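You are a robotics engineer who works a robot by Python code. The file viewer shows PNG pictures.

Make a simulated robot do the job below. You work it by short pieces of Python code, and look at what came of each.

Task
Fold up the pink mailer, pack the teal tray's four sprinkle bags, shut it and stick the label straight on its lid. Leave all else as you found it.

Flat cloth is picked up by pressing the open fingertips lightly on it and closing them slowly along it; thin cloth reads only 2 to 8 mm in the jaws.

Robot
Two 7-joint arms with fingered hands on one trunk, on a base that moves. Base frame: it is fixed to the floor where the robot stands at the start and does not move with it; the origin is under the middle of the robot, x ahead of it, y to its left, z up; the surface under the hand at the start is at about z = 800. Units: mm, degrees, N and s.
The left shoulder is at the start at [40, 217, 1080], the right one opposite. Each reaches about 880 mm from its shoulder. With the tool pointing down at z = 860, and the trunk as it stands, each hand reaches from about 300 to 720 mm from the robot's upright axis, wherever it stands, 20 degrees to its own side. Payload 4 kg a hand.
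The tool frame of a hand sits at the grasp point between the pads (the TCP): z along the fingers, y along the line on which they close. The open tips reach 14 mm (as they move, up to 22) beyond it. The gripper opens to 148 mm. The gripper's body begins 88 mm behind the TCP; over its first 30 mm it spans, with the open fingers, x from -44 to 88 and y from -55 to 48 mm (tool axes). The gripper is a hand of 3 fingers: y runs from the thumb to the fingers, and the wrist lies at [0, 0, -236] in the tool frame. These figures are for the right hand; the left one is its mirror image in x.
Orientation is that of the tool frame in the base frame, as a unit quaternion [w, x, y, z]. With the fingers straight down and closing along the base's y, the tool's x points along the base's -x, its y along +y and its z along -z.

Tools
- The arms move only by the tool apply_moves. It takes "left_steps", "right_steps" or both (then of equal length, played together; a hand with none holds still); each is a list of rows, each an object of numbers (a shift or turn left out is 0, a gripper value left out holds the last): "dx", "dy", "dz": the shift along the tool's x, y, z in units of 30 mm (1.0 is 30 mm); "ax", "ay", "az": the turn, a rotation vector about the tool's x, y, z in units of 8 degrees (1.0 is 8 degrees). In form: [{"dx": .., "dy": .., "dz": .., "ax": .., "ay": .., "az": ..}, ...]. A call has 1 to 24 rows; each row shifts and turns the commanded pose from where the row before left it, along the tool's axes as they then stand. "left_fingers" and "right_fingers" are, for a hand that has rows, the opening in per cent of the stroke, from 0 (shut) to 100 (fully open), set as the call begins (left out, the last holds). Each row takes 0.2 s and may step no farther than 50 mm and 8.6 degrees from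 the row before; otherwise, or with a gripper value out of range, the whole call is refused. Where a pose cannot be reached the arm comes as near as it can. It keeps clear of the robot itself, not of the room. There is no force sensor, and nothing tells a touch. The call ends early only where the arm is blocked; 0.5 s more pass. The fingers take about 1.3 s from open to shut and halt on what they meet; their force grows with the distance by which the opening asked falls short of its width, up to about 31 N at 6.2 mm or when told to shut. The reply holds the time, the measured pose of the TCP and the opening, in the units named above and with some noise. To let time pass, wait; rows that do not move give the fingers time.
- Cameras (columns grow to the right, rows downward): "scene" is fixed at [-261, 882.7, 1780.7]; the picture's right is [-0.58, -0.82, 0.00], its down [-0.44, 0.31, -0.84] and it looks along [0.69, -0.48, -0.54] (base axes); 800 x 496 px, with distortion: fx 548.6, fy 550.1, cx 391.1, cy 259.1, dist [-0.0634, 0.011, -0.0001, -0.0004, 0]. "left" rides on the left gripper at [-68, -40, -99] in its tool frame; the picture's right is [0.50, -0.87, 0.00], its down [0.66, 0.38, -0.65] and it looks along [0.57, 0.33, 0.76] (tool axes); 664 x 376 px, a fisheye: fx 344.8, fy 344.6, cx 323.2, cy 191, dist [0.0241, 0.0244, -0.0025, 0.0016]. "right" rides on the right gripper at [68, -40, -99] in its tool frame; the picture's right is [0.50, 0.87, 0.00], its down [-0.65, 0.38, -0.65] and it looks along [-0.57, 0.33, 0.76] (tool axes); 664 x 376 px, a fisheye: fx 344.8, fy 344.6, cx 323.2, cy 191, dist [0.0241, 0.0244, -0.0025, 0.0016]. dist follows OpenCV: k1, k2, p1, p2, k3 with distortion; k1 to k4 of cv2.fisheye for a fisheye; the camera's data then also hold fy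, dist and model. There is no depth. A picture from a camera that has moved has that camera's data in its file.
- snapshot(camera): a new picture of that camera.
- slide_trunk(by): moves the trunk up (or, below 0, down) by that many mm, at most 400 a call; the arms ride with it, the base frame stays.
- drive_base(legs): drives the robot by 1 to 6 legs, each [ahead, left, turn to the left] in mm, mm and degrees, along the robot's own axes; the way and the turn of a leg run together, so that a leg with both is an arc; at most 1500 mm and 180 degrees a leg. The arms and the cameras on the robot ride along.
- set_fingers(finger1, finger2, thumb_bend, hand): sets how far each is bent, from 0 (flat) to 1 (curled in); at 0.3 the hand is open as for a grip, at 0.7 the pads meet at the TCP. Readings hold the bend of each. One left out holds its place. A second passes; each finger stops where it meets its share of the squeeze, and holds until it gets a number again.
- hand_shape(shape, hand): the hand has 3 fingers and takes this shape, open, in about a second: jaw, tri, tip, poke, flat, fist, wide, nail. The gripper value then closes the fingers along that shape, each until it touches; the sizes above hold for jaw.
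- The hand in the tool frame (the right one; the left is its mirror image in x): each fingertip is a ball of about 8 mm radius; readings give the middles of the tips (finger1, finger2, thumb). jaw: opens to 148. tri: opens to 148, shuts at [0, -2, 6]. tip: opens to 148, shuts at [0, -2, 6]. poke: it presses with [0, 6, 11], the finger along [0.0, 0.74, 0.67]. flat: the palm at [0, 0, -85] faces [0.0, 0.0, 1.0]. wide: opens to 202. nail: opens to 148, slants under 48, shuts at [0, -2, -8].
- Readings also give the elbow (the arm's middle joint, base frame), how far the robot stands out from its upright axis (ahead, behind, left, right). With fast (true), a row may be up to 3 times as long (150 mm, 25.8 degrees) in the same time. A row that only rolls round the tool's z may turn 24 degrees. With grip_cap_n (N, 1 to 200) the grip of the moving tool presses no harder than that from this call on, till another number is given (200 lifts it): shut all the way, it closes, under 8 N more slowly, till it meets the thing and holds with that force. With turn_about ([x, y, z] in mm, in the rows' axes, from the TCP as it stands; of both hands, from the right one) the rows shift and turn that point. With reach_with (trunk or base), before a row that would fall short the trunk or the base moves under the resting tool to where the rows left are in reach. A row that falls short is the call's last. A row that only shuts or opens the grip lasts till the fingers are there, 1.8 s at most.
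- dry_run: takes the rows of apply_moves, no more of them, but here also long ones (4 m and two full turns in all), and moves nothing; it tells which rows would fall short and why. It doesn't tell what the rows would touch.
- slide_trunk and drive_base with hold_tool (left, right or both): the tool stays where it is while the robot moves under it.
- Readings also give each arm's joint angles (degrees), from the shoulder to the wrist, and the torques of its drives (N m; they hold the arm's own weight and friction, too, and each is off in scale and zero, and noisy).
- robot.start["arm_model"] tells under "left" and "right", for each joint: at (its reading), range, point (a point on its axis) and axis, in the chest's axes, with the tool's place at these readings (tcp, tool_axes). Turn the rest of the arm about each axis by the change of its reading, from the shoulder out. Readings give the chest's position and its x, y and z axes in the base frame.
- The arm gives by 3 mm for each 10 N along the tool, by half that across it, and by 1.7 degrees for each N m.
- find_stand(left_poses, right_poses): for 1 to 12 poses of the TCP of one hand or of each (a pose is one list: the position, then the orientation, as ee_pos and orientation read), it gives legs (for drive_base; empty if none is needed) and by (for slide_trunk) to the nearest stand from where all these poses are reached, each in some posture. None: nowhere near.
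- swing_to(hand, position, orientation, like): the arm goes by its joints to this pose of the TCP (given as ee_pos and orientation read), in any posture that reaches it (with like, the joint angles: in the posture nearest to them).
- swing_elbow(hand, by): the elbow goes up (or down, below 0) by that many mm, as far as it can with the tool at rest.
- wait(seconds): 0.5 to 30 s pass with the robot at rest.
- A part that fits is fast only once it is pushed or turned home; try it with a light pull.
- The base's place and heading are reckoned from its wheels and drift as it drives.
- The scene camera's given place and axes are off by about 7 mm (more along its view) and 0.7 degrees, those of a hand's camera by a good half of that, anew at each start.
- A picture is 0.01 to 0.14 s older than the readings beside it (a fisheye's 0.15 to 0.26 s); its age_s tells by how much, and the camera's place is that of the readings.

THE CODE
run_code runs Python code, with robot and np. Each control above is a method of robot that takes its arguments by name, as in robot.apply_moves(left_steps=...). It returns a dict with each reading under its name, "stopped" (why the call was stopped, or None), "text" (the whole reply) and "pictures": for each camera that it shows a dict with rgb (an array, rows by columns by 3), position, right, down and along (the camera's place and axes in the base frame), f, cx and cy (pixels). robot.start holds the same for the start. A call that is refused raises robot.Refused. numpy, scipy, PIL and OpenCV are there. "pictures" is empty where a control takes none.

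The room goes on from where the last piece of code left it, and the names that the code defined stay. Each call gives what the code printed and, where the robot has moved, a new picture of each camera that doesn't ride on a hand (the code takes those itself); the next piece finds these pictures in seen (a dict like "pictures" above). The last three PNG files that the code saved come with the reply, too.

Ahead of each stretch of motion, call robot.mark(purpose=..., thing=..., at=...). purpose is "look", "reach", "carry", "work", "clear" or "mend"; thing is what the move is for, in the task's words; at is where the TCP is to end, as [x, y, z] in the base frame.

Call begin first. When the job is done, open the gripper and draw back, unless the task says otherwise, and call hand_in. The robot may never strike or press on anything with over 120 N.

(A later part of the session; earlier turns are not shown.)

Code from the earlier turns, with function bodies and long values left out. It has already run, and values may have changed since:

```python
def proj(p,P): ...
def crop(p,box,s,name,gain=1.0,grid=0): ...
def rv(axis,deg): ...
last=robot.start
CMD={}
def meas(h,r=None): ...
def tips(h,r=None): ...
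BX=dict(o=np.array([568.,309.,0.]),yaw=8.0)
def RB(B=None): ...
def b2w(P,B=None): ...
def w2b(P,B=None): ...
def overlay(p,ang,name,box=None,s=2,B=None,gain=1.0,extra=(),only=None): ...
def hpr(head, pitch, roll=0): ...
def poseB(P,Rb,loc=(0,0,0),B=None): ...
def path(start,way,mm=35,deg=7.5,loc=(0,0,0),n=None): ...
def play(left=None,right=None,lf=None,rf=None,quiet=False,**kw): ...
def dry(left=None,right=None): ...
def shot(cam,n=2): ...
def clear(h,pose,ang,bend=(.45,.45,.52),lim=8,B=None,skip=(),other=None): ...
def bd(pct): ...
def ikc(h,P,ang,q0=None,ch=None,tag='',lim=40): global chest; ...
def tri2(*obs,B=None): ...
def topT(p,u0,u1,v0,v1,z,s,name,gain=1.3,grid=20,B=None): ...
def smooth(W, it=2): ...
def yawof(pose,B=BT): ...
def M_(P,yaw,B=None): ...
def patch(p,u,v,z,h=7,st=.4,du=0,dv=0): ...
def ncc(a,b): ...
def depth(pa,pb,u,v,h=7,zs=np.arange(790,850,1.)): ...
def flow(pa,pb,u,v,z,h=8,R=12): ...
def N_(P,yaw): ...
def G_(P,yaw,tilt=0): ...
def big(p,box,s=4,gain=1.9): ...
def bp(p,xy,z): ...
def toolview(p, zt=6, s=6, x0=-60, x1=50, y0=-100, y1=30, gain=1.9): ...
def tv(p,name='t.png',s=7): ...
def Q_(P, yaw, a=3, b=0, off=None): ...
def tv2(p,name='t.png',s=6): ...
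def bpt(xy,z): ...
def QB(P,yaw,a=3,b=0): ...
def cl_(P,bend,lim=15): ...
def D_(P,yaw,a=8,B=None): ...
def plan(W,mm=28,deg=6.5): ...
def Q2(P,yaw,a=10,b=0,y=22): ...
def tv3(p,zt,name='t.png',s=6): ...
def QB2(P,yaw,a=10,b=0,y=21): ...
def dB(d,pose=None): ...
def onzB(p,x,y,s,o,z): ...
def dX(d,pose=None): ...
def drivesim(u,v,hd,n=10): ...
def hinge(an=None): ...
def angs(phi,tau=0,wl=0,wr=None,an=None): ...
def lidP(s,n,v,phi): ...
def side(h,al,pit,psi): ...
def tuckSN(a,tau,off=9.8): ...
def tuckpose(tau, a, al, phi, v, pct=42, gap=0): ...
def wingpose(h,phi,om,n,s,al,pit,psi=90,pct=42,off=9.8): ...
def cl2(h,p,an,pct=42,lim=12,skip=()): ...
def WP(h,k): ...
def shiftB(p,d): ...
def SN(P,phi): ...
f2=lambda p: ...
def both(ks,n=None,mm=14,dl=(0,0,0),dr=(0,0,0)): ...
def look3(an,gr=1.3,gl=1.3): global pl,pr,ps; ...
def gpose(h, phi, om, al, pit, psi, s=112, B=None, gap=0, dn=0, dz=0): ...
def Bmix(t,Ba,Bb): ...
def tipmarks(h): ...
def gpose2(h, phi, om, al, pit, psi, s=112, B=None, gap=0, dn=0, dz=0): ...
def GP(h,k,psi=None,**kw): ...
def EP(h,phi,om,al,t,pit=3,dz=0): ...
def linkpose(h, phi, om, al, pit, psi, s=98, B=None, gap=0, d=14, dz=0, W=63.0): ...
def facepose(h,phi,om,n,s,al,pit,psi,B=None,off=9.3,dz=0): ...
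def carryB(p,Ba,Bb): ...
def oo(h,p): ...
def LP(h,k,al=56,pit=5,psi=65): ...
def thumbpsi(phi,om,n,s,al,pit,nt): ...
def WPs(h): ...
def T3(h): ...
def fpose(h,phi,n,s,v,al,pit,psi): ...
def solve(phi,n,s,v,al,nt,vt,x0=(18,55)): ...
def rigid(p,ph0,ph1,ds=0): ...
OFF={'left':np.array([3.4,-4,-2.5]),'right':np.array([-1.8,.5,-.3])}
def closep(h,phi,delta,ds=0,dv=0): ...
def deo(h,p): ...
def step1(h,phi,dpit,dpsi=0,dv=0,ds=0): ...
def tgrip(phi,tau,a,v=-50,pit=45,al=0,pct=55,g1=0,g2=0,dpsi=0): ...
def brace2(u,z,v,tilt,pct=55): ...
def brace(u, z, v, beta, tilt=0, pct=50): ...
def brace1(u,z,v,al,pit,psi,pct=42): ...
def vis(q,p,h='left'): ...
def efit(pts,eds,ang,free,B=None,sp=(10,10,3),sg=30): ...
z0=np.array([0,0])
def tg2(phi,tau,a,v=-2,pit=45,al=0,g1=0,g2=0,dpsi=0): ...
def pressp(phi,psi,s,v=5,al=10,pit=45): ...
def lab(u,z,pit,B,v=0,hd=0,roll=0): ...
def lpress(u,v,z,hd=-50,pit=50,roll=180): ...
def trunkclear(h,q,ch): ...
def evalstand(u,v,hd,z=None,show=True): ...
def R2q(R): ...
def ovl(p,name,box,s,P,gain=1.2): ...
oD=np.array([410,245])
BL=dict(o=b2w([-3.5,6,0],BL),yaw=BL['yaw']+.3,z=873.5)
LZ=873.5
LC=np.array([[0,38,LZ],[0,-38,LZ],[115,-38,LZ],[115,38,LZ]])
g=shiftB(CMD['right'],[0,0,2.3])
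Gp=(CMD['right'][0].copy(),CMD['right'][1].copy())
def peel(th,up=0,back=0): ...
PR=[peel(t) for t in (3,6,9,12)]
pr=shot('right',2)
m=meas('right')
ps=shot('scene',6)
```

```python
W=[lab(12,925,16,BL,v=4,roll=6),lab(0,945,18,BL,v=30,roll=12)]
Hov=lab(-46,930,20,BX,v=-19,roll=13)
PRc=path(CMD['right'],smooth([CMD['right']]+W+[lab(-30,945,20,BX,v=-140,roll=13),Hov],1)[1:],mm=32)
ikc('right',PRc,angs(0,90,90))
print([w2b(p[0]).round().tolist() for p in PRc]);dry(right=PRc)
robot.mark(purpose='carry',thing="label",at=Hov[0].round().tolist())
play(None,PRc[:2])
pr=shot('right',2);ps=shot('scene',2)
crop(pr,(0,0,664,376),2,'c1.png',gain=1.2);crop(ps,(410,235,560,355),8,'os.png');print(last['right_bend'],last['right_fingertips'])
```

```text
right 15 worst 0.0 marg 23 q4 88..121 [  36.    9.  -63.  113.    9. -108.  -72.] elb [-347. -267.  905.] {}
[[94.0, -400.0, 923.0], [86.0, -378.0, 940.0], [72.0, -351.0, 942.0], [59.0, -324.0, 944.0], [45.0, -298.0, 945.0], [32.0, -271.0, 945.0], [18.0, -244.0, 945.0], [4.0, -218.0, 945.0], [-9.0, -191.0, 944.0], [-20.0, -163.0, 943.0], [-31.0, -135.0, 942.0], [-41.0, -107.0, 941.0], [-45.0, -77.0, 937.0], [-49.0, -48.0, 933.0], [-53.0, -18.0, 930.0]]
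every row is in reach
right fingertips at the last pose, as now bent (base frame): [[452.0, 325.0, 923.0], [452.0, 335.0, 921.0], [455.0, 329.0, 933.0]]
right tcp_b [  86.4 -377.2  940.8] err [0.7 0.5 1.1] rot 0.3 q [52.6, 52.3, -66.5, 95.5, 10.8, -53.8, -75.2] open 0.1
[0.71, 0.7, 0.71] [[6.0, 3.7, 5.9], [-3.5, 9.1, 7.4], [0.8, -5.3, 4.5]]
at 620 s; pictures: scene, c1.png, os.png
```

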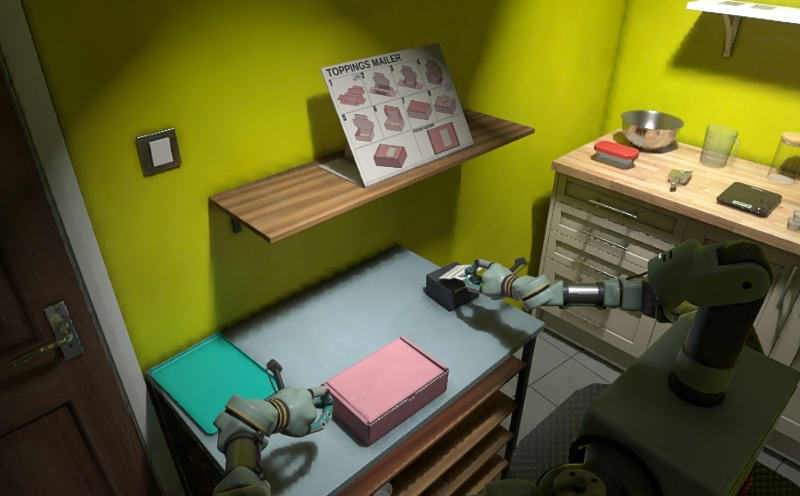

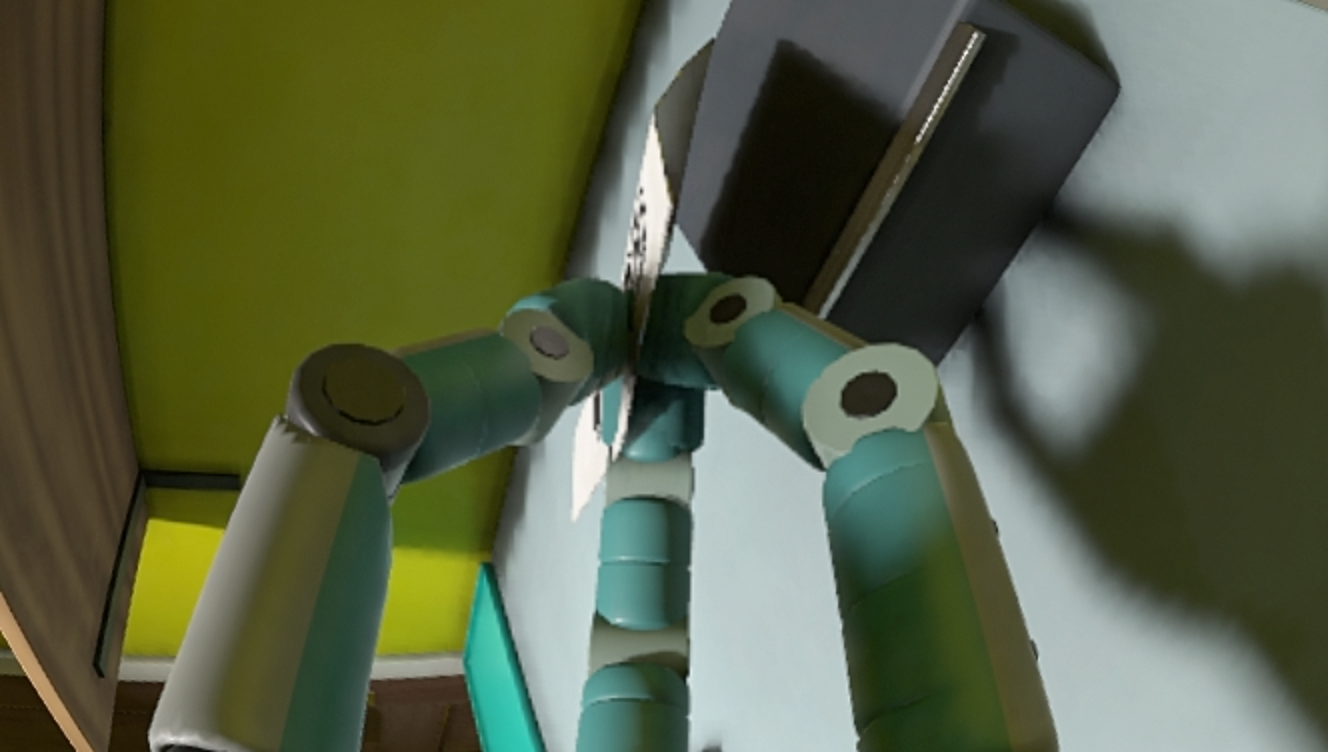

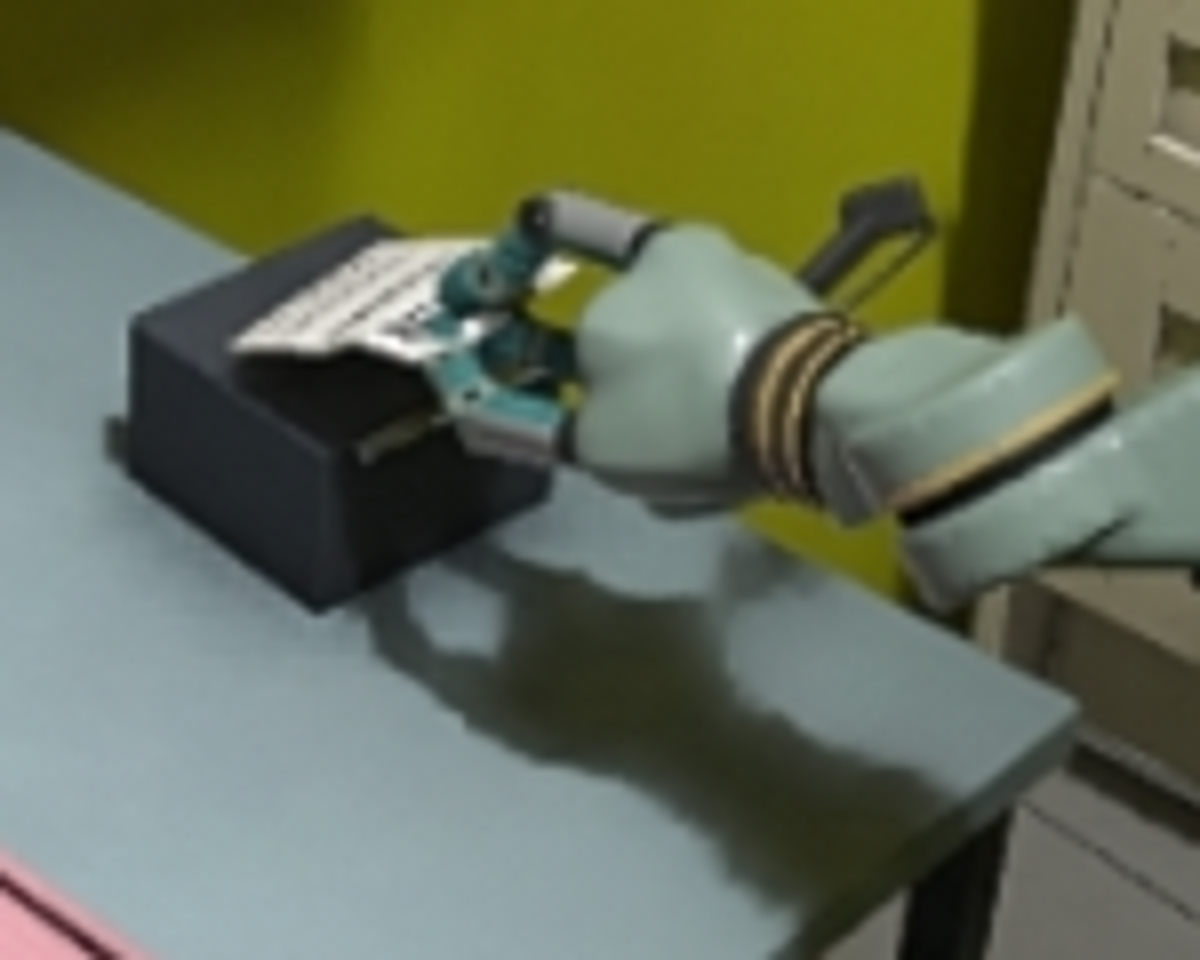

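```python
m=meas('right');oE=np.array([410,235])
ps=shot('scene',6);pr=shot('right',3)
for nm,a,b in [('fr',(712,40),(368,240)),('nl',(573,522),(412,362)),('nr',(672,205),(578,268))]:
    X,e=tri2((pr,*a,2,z0),(ps,*b,8,oE),B=BL);print(nm,X,e,((b2w(X,BL)-m[0])@m[1]).round(1))
crop(pr,(260,0,400,280),4.5,'c1.png',gain=1.5);crop(ps,(425,250,505,305),14,'c2.png');
pl=shot('left',2);crop(pl,(0,0,664,376),2,'c3.png',gain=1.3);print(w2b(m[0],BL))
```

```text
fr [ 90.4 -13.3 901.8] [1.5, 1.5] [ 42.8   0.6 103.4]
nl [-16.1  64.8 941.6] [0.1, 0.1] [-35.    8.8 -10.2]
nr [-16.5 -10.  949.8] [0.2, 0.2] [ 37.2 -12.2 -13. ]
[ -5.6  28.8 940.8]
at 620 s; pictures: c1.png, c2.png, c3.png
```

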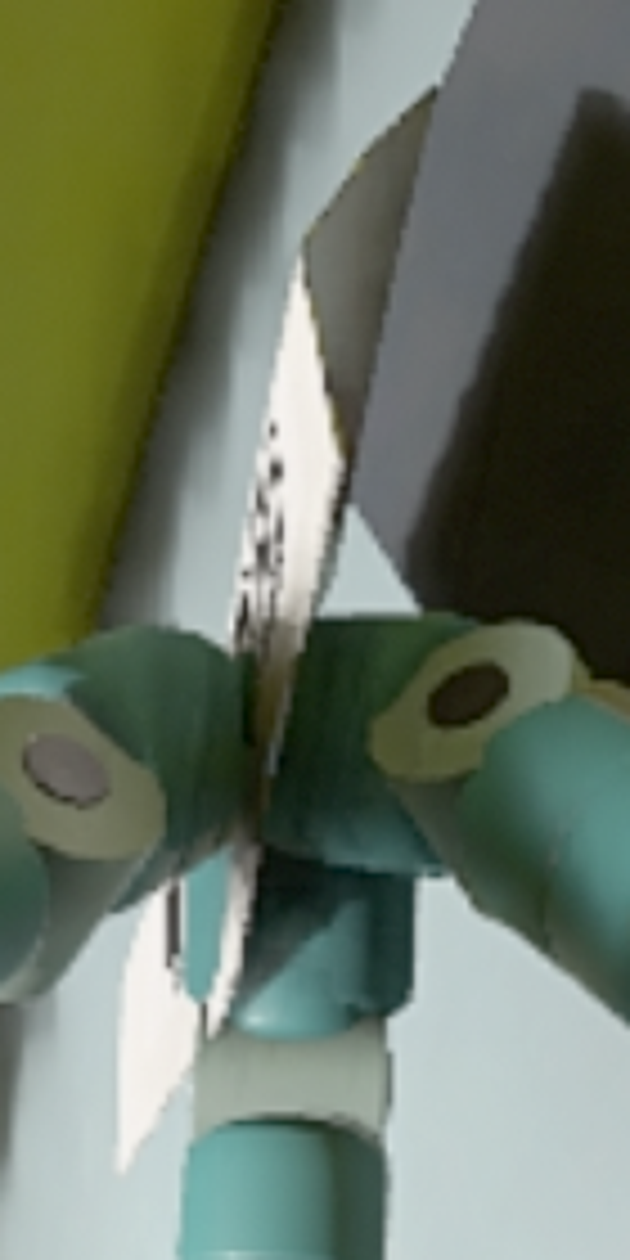

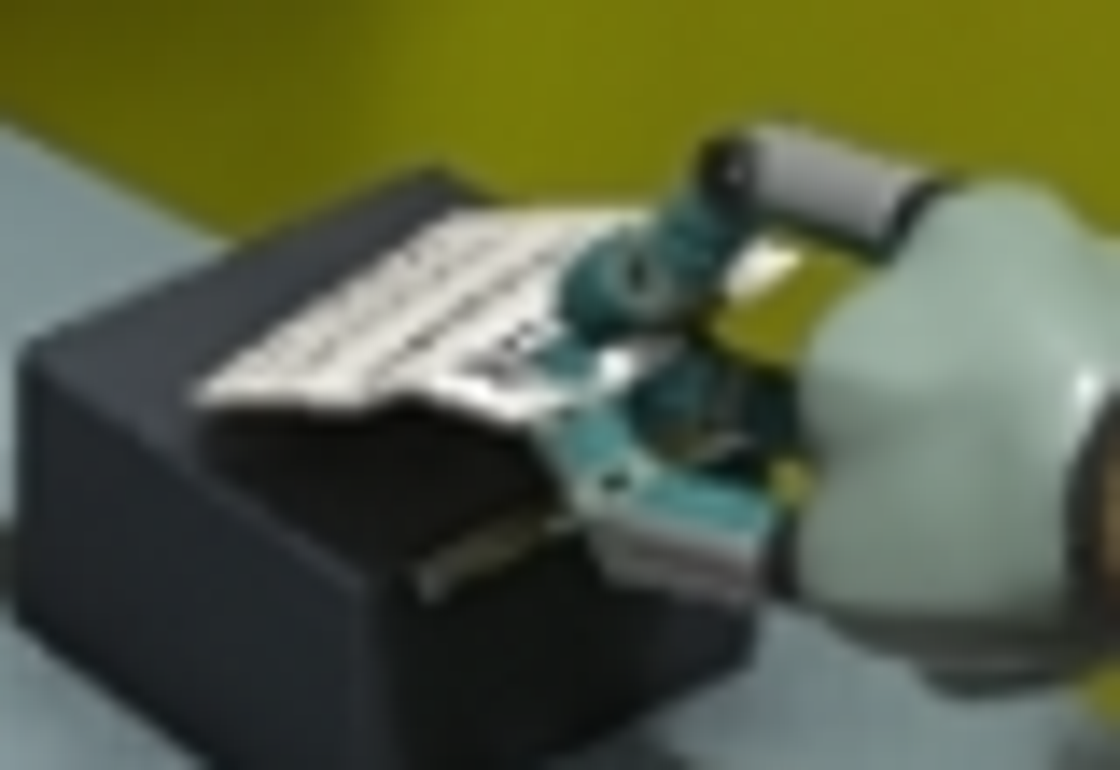

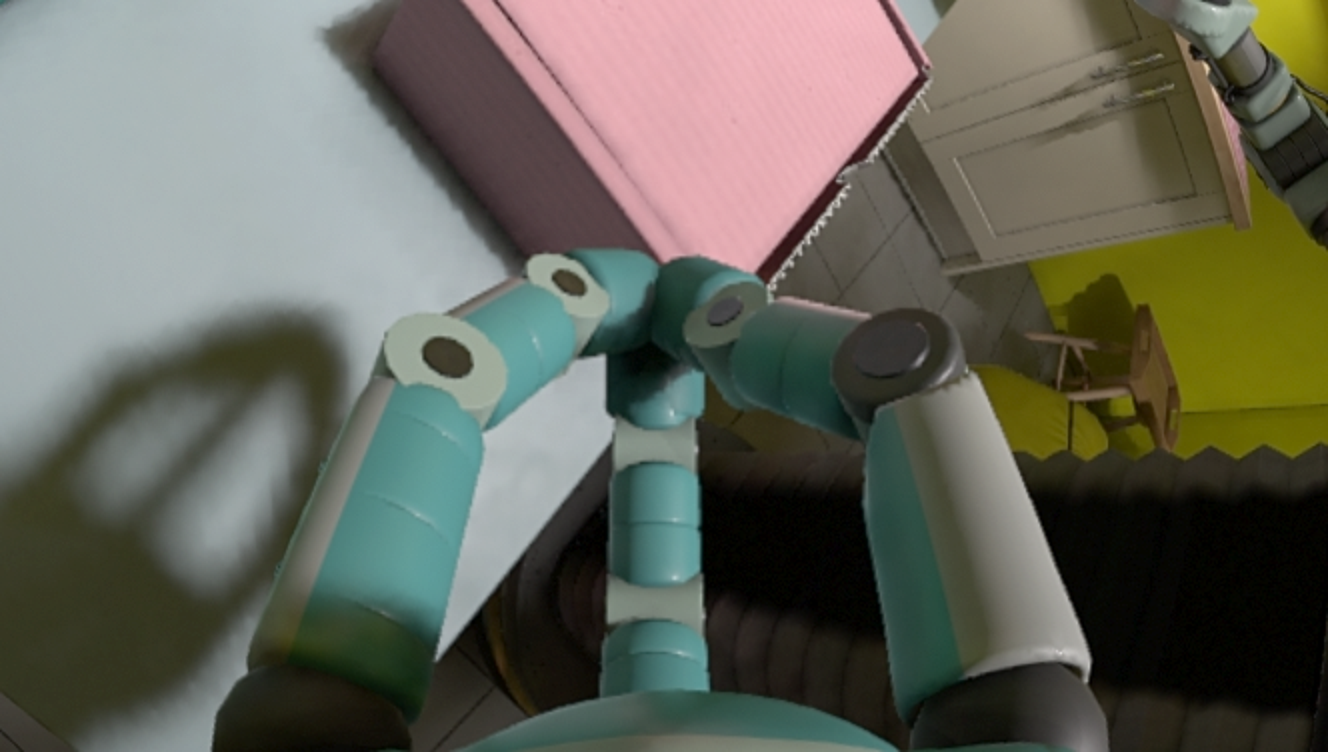

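```python
Hov=lab(-46,942,13,BX,v=-19,roll=17)
PRc=path(CMD['right'],smooth([CMD['right'],lab(-10,955,14,BL,v=80,roll=16),lab(-35,955,13,BX,v=-130,roll=17),Hov],1)[1:],mm=30)
robot.mark(purpose='carry',thing="label",at=Hov[0].round().tolist())
play(None,PRc)
import time as _t;_t.sleep(1.)
pr=shot('right',3);ps=shot('scene',4);pl=shot('left',3)
oF=np.array([340,310])
overlay(pr,angs(0,90,90),'or.png',(0,0,664,376),2,gain=1.2,only=['lid','oL','oR','front']);overlay(ps,angs(0,90,90),'os.png',(340,310,470,420),9,only=['lid','oL','oR','front']);overlay(pl,angs(0,90,90),'ol.png',(0,0,664,376),2,gain=1.2,only=['lid','oL','oR','front'])
print(last['right_bend'],last['right_fingertips'])
```

```text
right tcp_b [-51.2 -16.3 940. ] err [ 1.3  1.9 -0.9] rot 0.3 q [37.5, 11.4, -68.5, 113.6, 0.8, -105.5, -63.6] open 0.1
[0.71, 0.7, 0.71] [[4.8, 3.0, 4.3], [-3.1, 8.4, 7.2], [0.8, -5.3, 4.5]]
at 623 s; pictures: scene, or.png, os.png, ol.png
```

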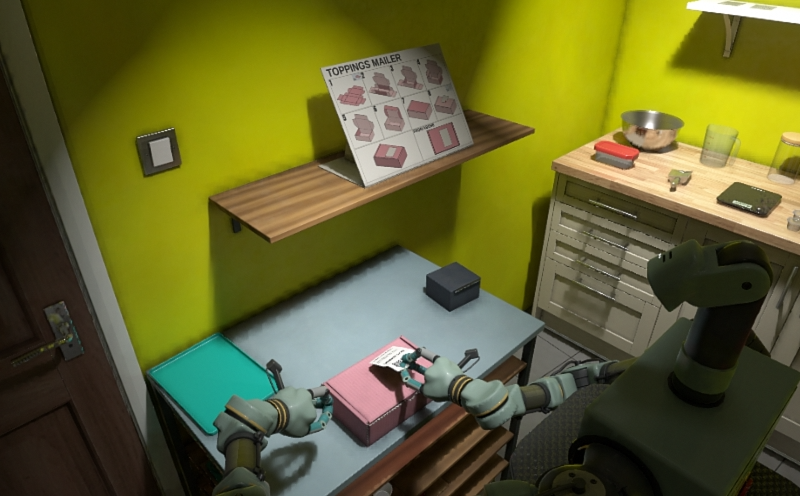

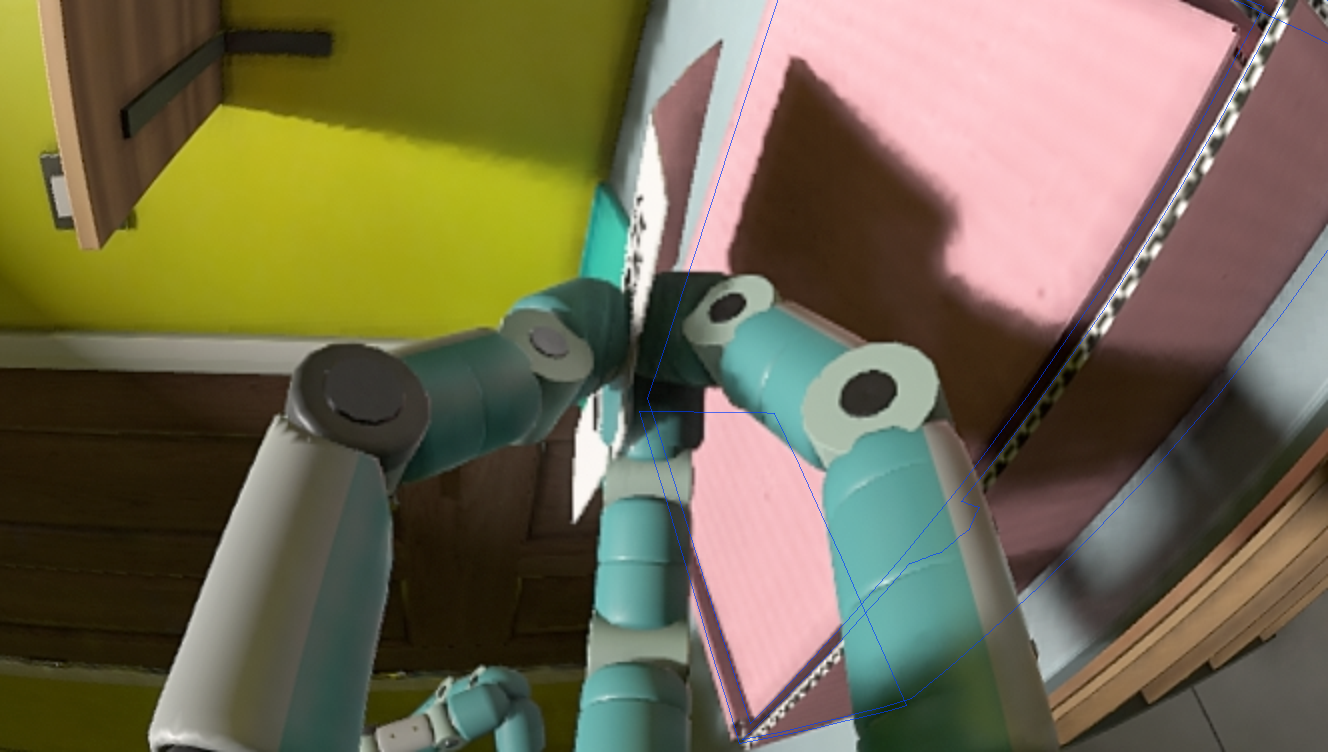

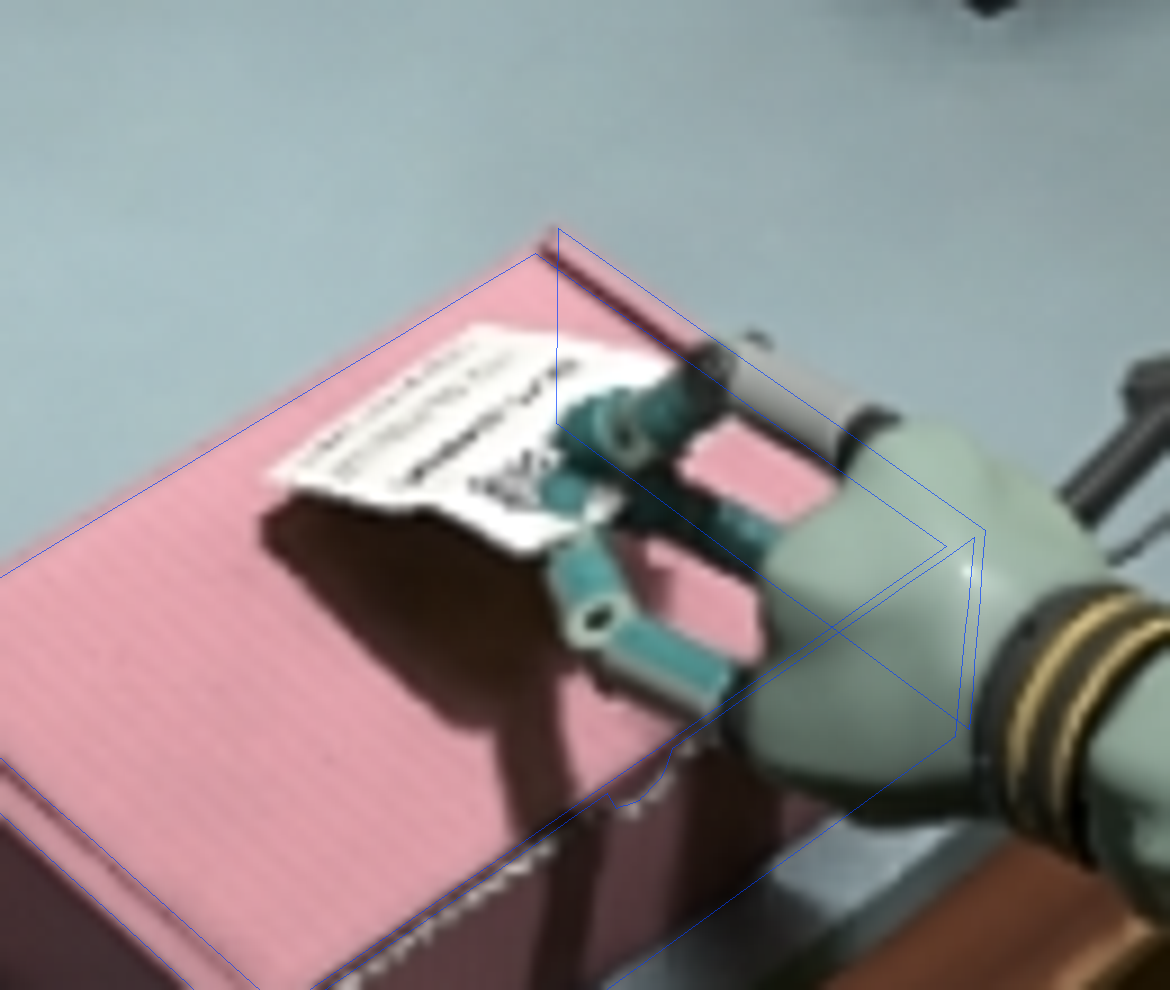

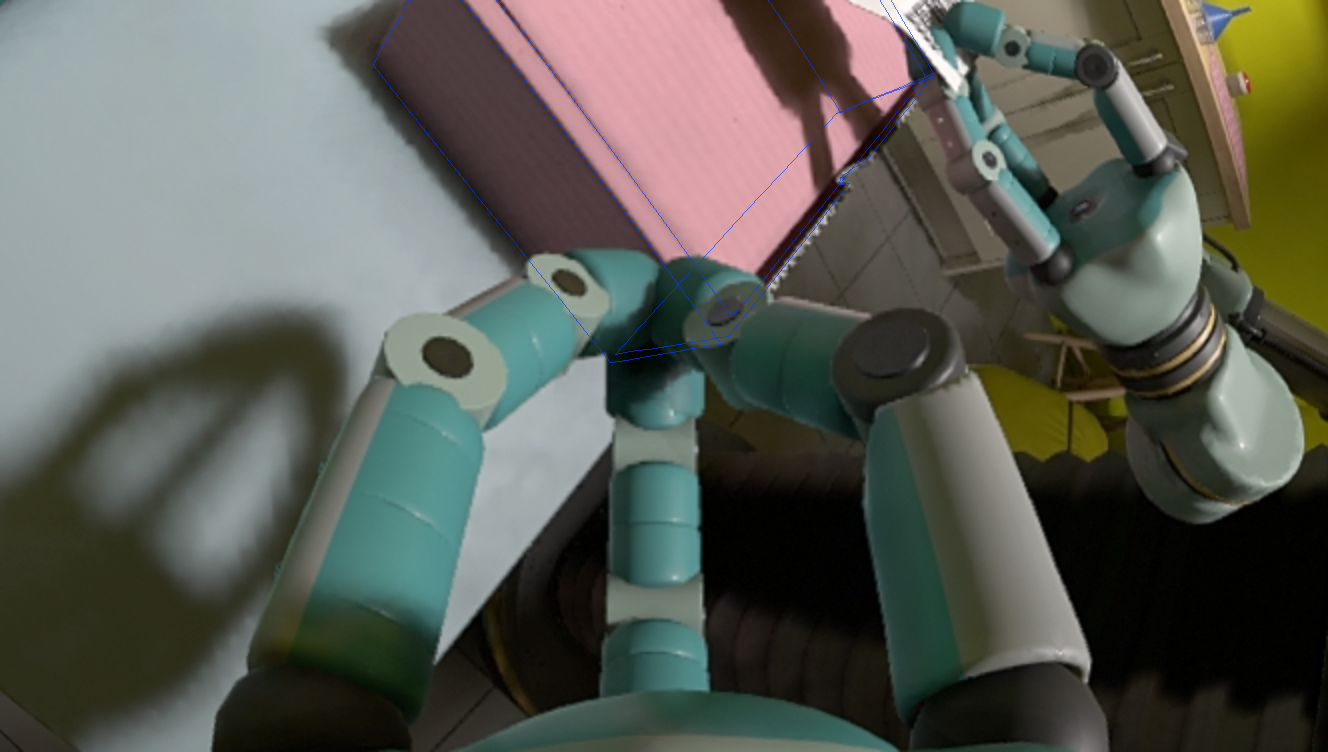

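```python
m=meas('right')
for nm,obs in [('fr',[(pr,722,40,2,z0),(ps,472,323,9,oF)]),('nl',[(pr,573,523,2,z0),(ps,520,555,9,oF)]),('nl',[(pr,573,523,2,z0),(pl,957,90,2,z0)]),
   ('boxFL',[(pr,752,712,2,z0),(ps,297,1010,9,oF)]),('sh_fl',[(pr,728,262,2,z0),(ps,256,522,9,oF)])]:
    X,e=tri2(*obs,B=BX);print(nm,X,e,((b2w(X)-m[0])@m[1]).round(1))
for z in (895,900,905,910): X=onzB(ps,268,475,9,oF,z);print(X,(proj(pr,np.array([b2w(X)]))[0]+.5)*2)
print('shadow',[onzB(pr,x,y,2,z0,876).tolist() for x,y in [(795,57),(728,262),(960,215)]])
topT(ps,-110,110,-150,150,876,4,'c1.png',gain=1.1,B=BX);topT(pr,-110,110,-150,150,876,4,'c2.png',gain=1.1,B=BX);topT(pl,-110,110,-150,150,876,4,'c3.png',gain=1.1,B=BX);
```

```text
fr [ 43.8 -57.9 902.3] [0.5, 0.5] [ 44.3   2.8 101. ]
nl [-58.9  20.  944.1] [0.2, 0.2] [-35.5   8.3  -8.5]
nl [-57.8  18.7 945.3] [1.7, 1.7] [-34.6   6.6  -7.7]
boxFL [-77.2 109.1 872. ] [2.2, 2.2] [-99.4 105.2 -10.1]
sh_fl [ 45.3  16.  876.7] [1.0, 1.0] [-19.4  47.7 108.2]
[ 43.  14. 895.] [679.4 253.6]
[ 39.  17. 900.] [665.8 266.5]
[ 34.  21. 905.] [651.7 284.1]
[ 30.  24. 910.] [637.3 297.8]
shadow [[48.0, -57.0, 876.0], [45.0, 16.0, 876.0], [-42.0, -54.0, 876.0]]
at 623 s; pictures: c1.png, c2.png, c3.png
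```

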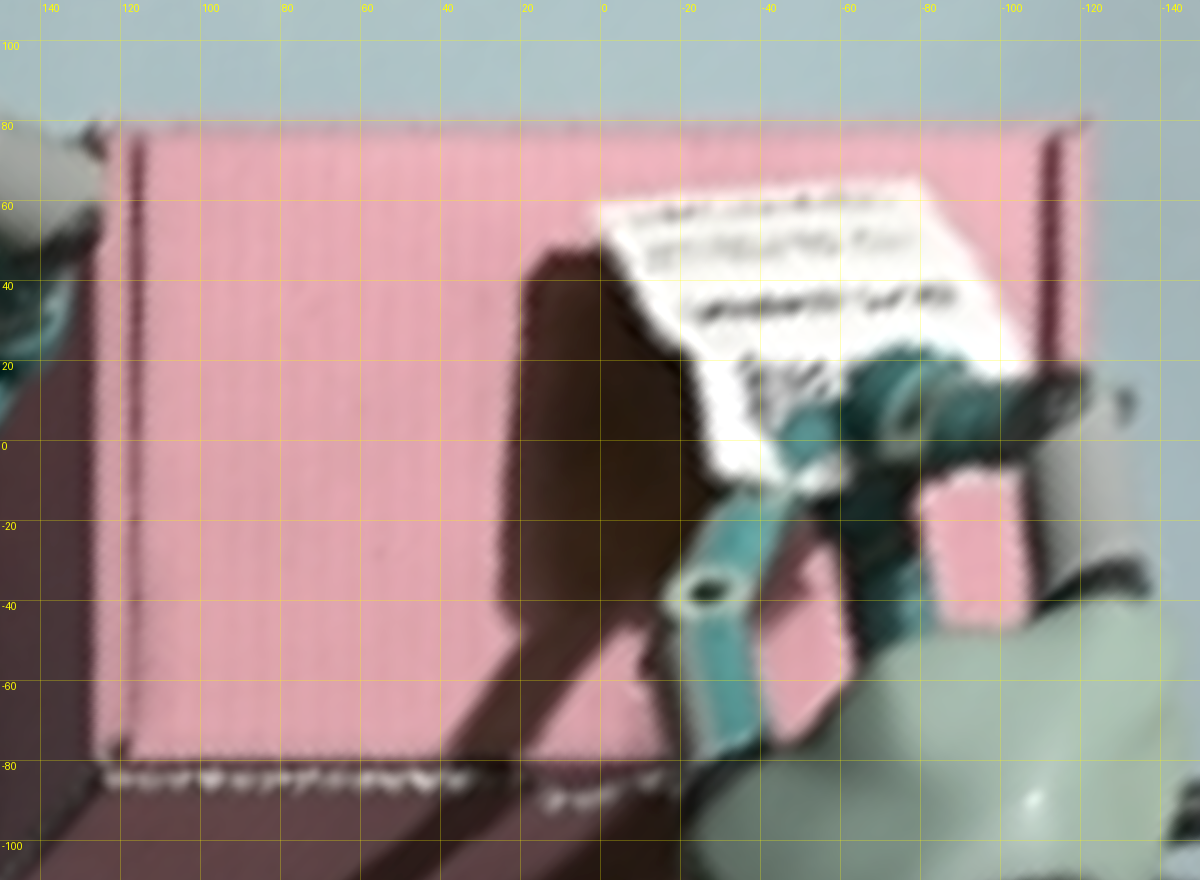

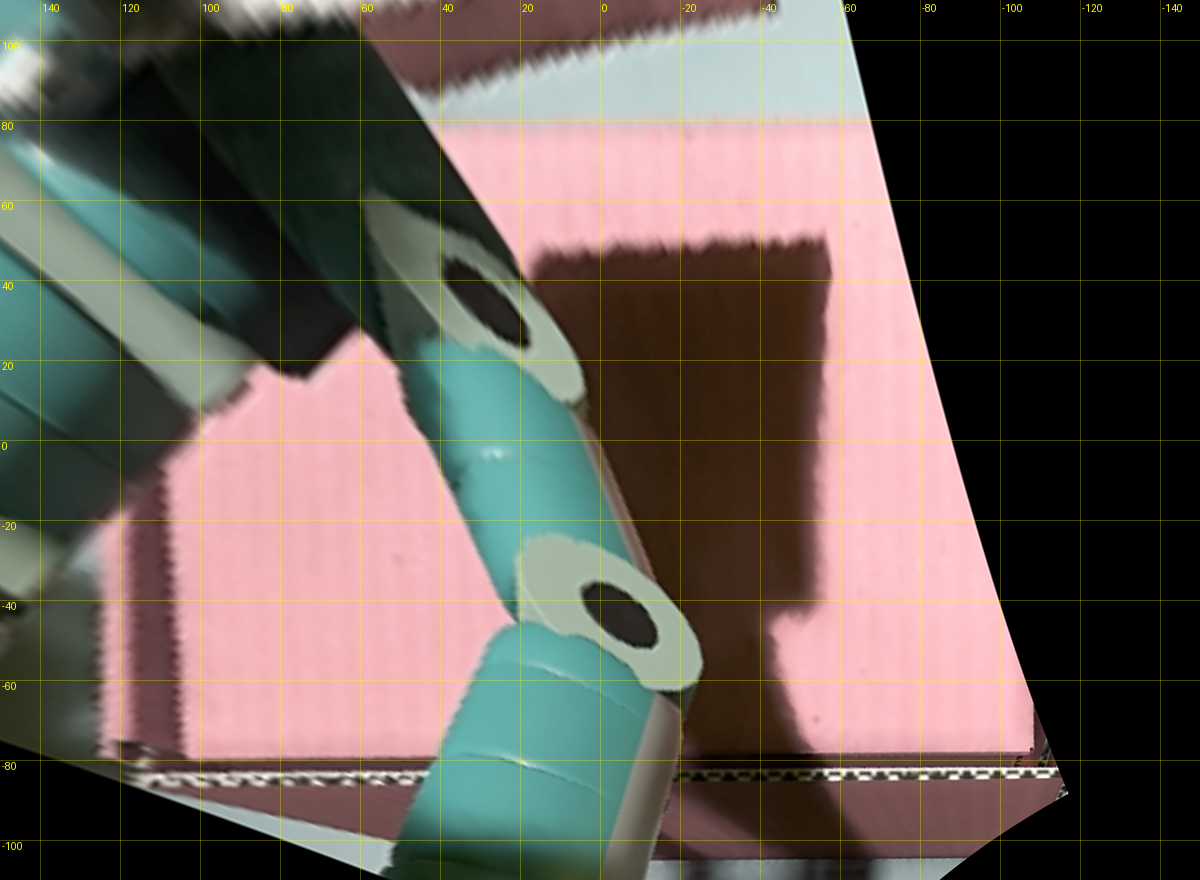

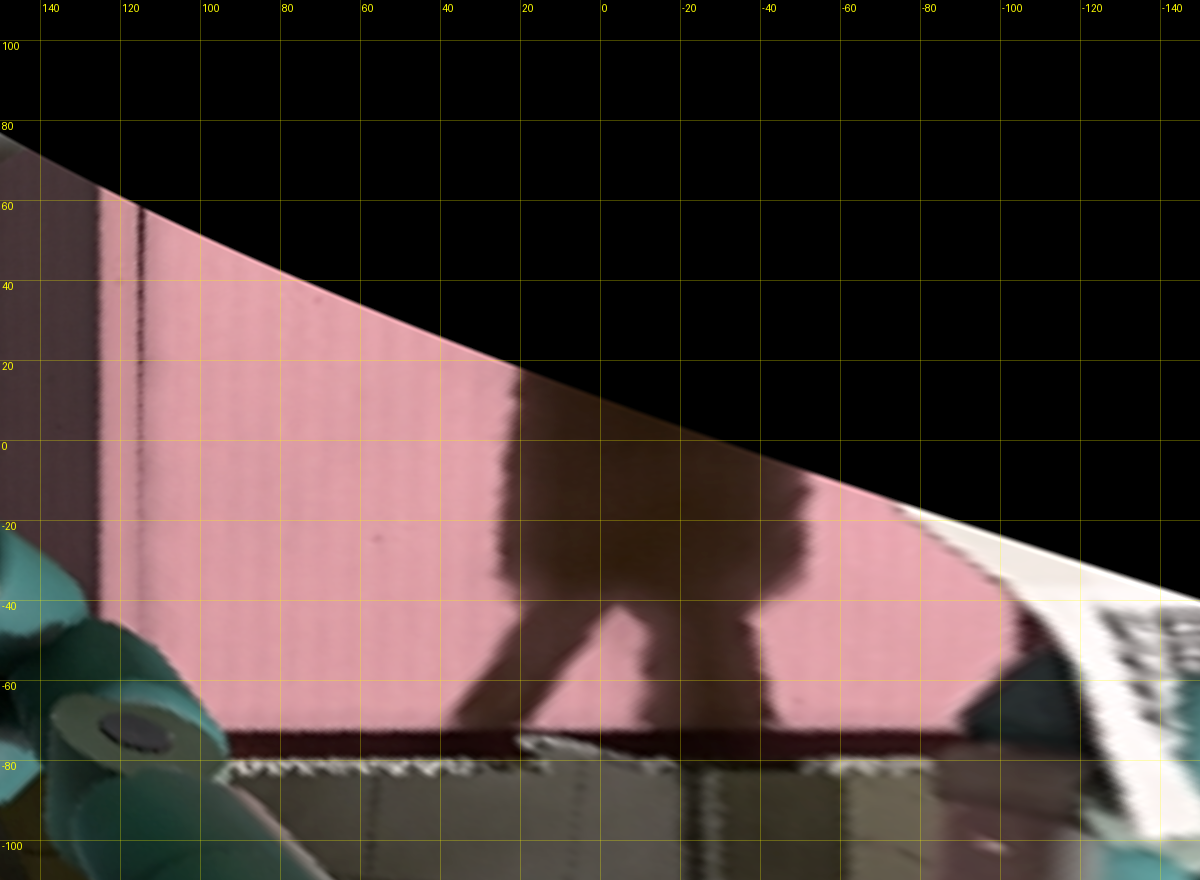

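```python
A0=angs(-.5,90,90);SH=(.7,.7,.7)
for u,z,pit in [(-32,927,13),(-32,919,13),(-37,910,20),(-41,903,26),(-42,899,30)]:
    p=lab(u,z,pit,BX,v=-18,roll=20);print(u,z,pit,clear('right',p,A0,SH,lim=10),clear('right',p,A0,bd(14),lim=6))
pR=lab(-41,903,26,BX,v=-18,roll=20)
def lp(u,v,z,hd=-62,pit=48,roll=180): return poseB([u,v,z],hpr(hd,pit,roll),(0,4,6))
for u in (45,20,5,-10):
    p=lp(u,-19,884);print(u,clear('left',p,A0,SH,lim=25,other=pR+(SH,)),w2b(p[0]+np.array(last['left_fingertips'])@p[1].T).round(1).tolist())
ikc('left',path(CMD['left'],[lp(48,30,925),lp(45,-19,884),lp(5,-19,884)]),A0);print(last['left_fingertips'])
```

```text
-32 927 13 {} {}
-32 919 13 {'f11~front': 7} {'f11~front': 5}
-37 910 20 {'f11~front': 6, 'f11~lid': 9, 'f11~tuck': 9} {'f11~front': 3, 'f11~lid': 5, 'f11~tuck': 6}
-41 903 26 {'f11~front': 5, 'f11~lid': 6, 'f12~lid': 8, 'f11~tuck': 7} {'f11~front': 0, 'f12~front': 5, 'f11~lid': 2, 'f12~lid': 2, 'f11~tuck': 2, 'f12~tuck': 5}
-42 899 30 {'f11~front': 3, 'f12~front': 8, 'f11~lid': 5, 'f12~lid': 6, 'f11~tuck': 5, 'f12~tuck': 8} {'f11~front': -1, 'f12~front': 2, 'f11~lid': 2, 'f12~lid': 1, 'f1T~lid': 4, 'f11~tuck': 2, 'f12~tuck': 2}
45 {'f11~back': 19, 'f12~back': 17, 'f1T~back': 20, 'f11~lid': 11, 'f12~lid': 2, 'f1T~lid': 2, 'f21~lid': 11, 'f22~lid': 3, 'f2T~lid': 2, 'th2~lid': 16, 'thT~lid': 10, 'f20~HAND': 22, 'f21~HAND': 17} [[49.9, -17.5, 885.4], [41.3, -22.4, 883.7], [48.0, -25.0, 891.8]]
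20 {'f11~lid': 11, 'f12~lid': 3, 'f1T~lid': 2, 'f21~lid': 11, 'f22~lid': 3, 'f2T~lid': 2, 'th2~lid': 16, 'thT~lid': 10, 'f20~HAND': 4, 'f21~HAND': -5, 'f22~HAND': 17} [[24.9, -17.5, 885.4], [16.3, -22.4, 883.7], [23.0, -25.0, 891.8]]
5 {'f11~lid': 11, 'f12~lid': 3, 'f1T~lid': 2, 'f21~lid': 11, 'f22~lid': 3, 'f2T~lid': 2, 'th2~lid': 17, 'thT~lid': 10, 'f20~HAND': -5, 'f21~HAND': -16, 'f22~HAND': 3, 'palm~HAND': 24} [[9.9, -17.5, 885.4], [1.3, -22.4, 883.7], [8.0, -25.0, 891.8]]
-10 {'f21~front': 24, 'f11~lid': 11, 'f12~lid': 3, 'f1T~lid': 2, 'f21~lid': 12, 'f22~lid': 3, 'f2T~lid': 3, 'th2~lid': 17, 'thT~lid': 10, 'f21~tuck': 24, 'f12~HAND': 25, 'f20~HAND': -11, 'f21~HAND': -14, 'f22~HAND': -8, 'f2T~HAND': 15, 'palm~HAND': 18, 'th1~HAND': 17, 'th2~HAND': 16, 'thT~HAND': 21} [[-5.1, -17.5, 885.4], [-13.7, -22.4, 883.7], [-7.0, -25.0, 891.8]]
 left 9 worst 0.0 marg 46 q4 72..84 [  78.   27.  -94.   84. -107.   44.  -17.] elb [-238.  337. 1121.] {}
[[-5.0, 2.3, 5.6], [4.9, 3.3, 7.1], [0.2, -6.2, 4.7]]
at 623 s; pictures: none, as the robot has not moved
```

```python
OFF['right']=np.array([-1.,-1.5,.8]);OFF['left']=np.array([2.,1.,-2.])
LH=lp(50,42,925)
PL=path(CMD['left'],[oo('left',LH)],mm=30)
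PR=path(CMD['right'],[oo('right',lab(-32,927,13,BX,v=-18,hd=.5,roll=21))],n=len(PL))
robot.mark(purpose='carry',thing="label",at=PR[-1][0].round().tolist())
play(PL,PR)
_t.sleep(.5)
pr=shot('right',3);ps=shot('scene',4);pl=shot('left',3)
crop(pr,(0,0,664,376),2,'or.png',gain=1.2);crop(ps,(340,310,470,420),9,'os.png');crop(pl,(0,0,664,376),2,'ol.png',gain=1.2)
print(last['right_bend'],last['right_fingertips'])
```

```text
left tcp_b [ 47.8  43.4 935.7] err [-3.7 -0.5  5.6] rot 0.2 q [94.4, 28.6, -113.7, 76.6, -68.8, 35.2, -39.6] open 0.1
right tcp_b [-40.2 -19.  926. ] err [-0.8 -0.4 -0.8] rot 0.2 q [37.7, 12.1, -68.7, 110.8, -0.8, -101.2, -59.7] open 0.1
[0.71, 0.7, 0.71] [[5.7, 4.4, 5.1], [-3.1, 8.4, 7.2], [0.8, -5.3, 4.5]]
at 625 s; pictures: scene, or.png, os.png, ol.png
```

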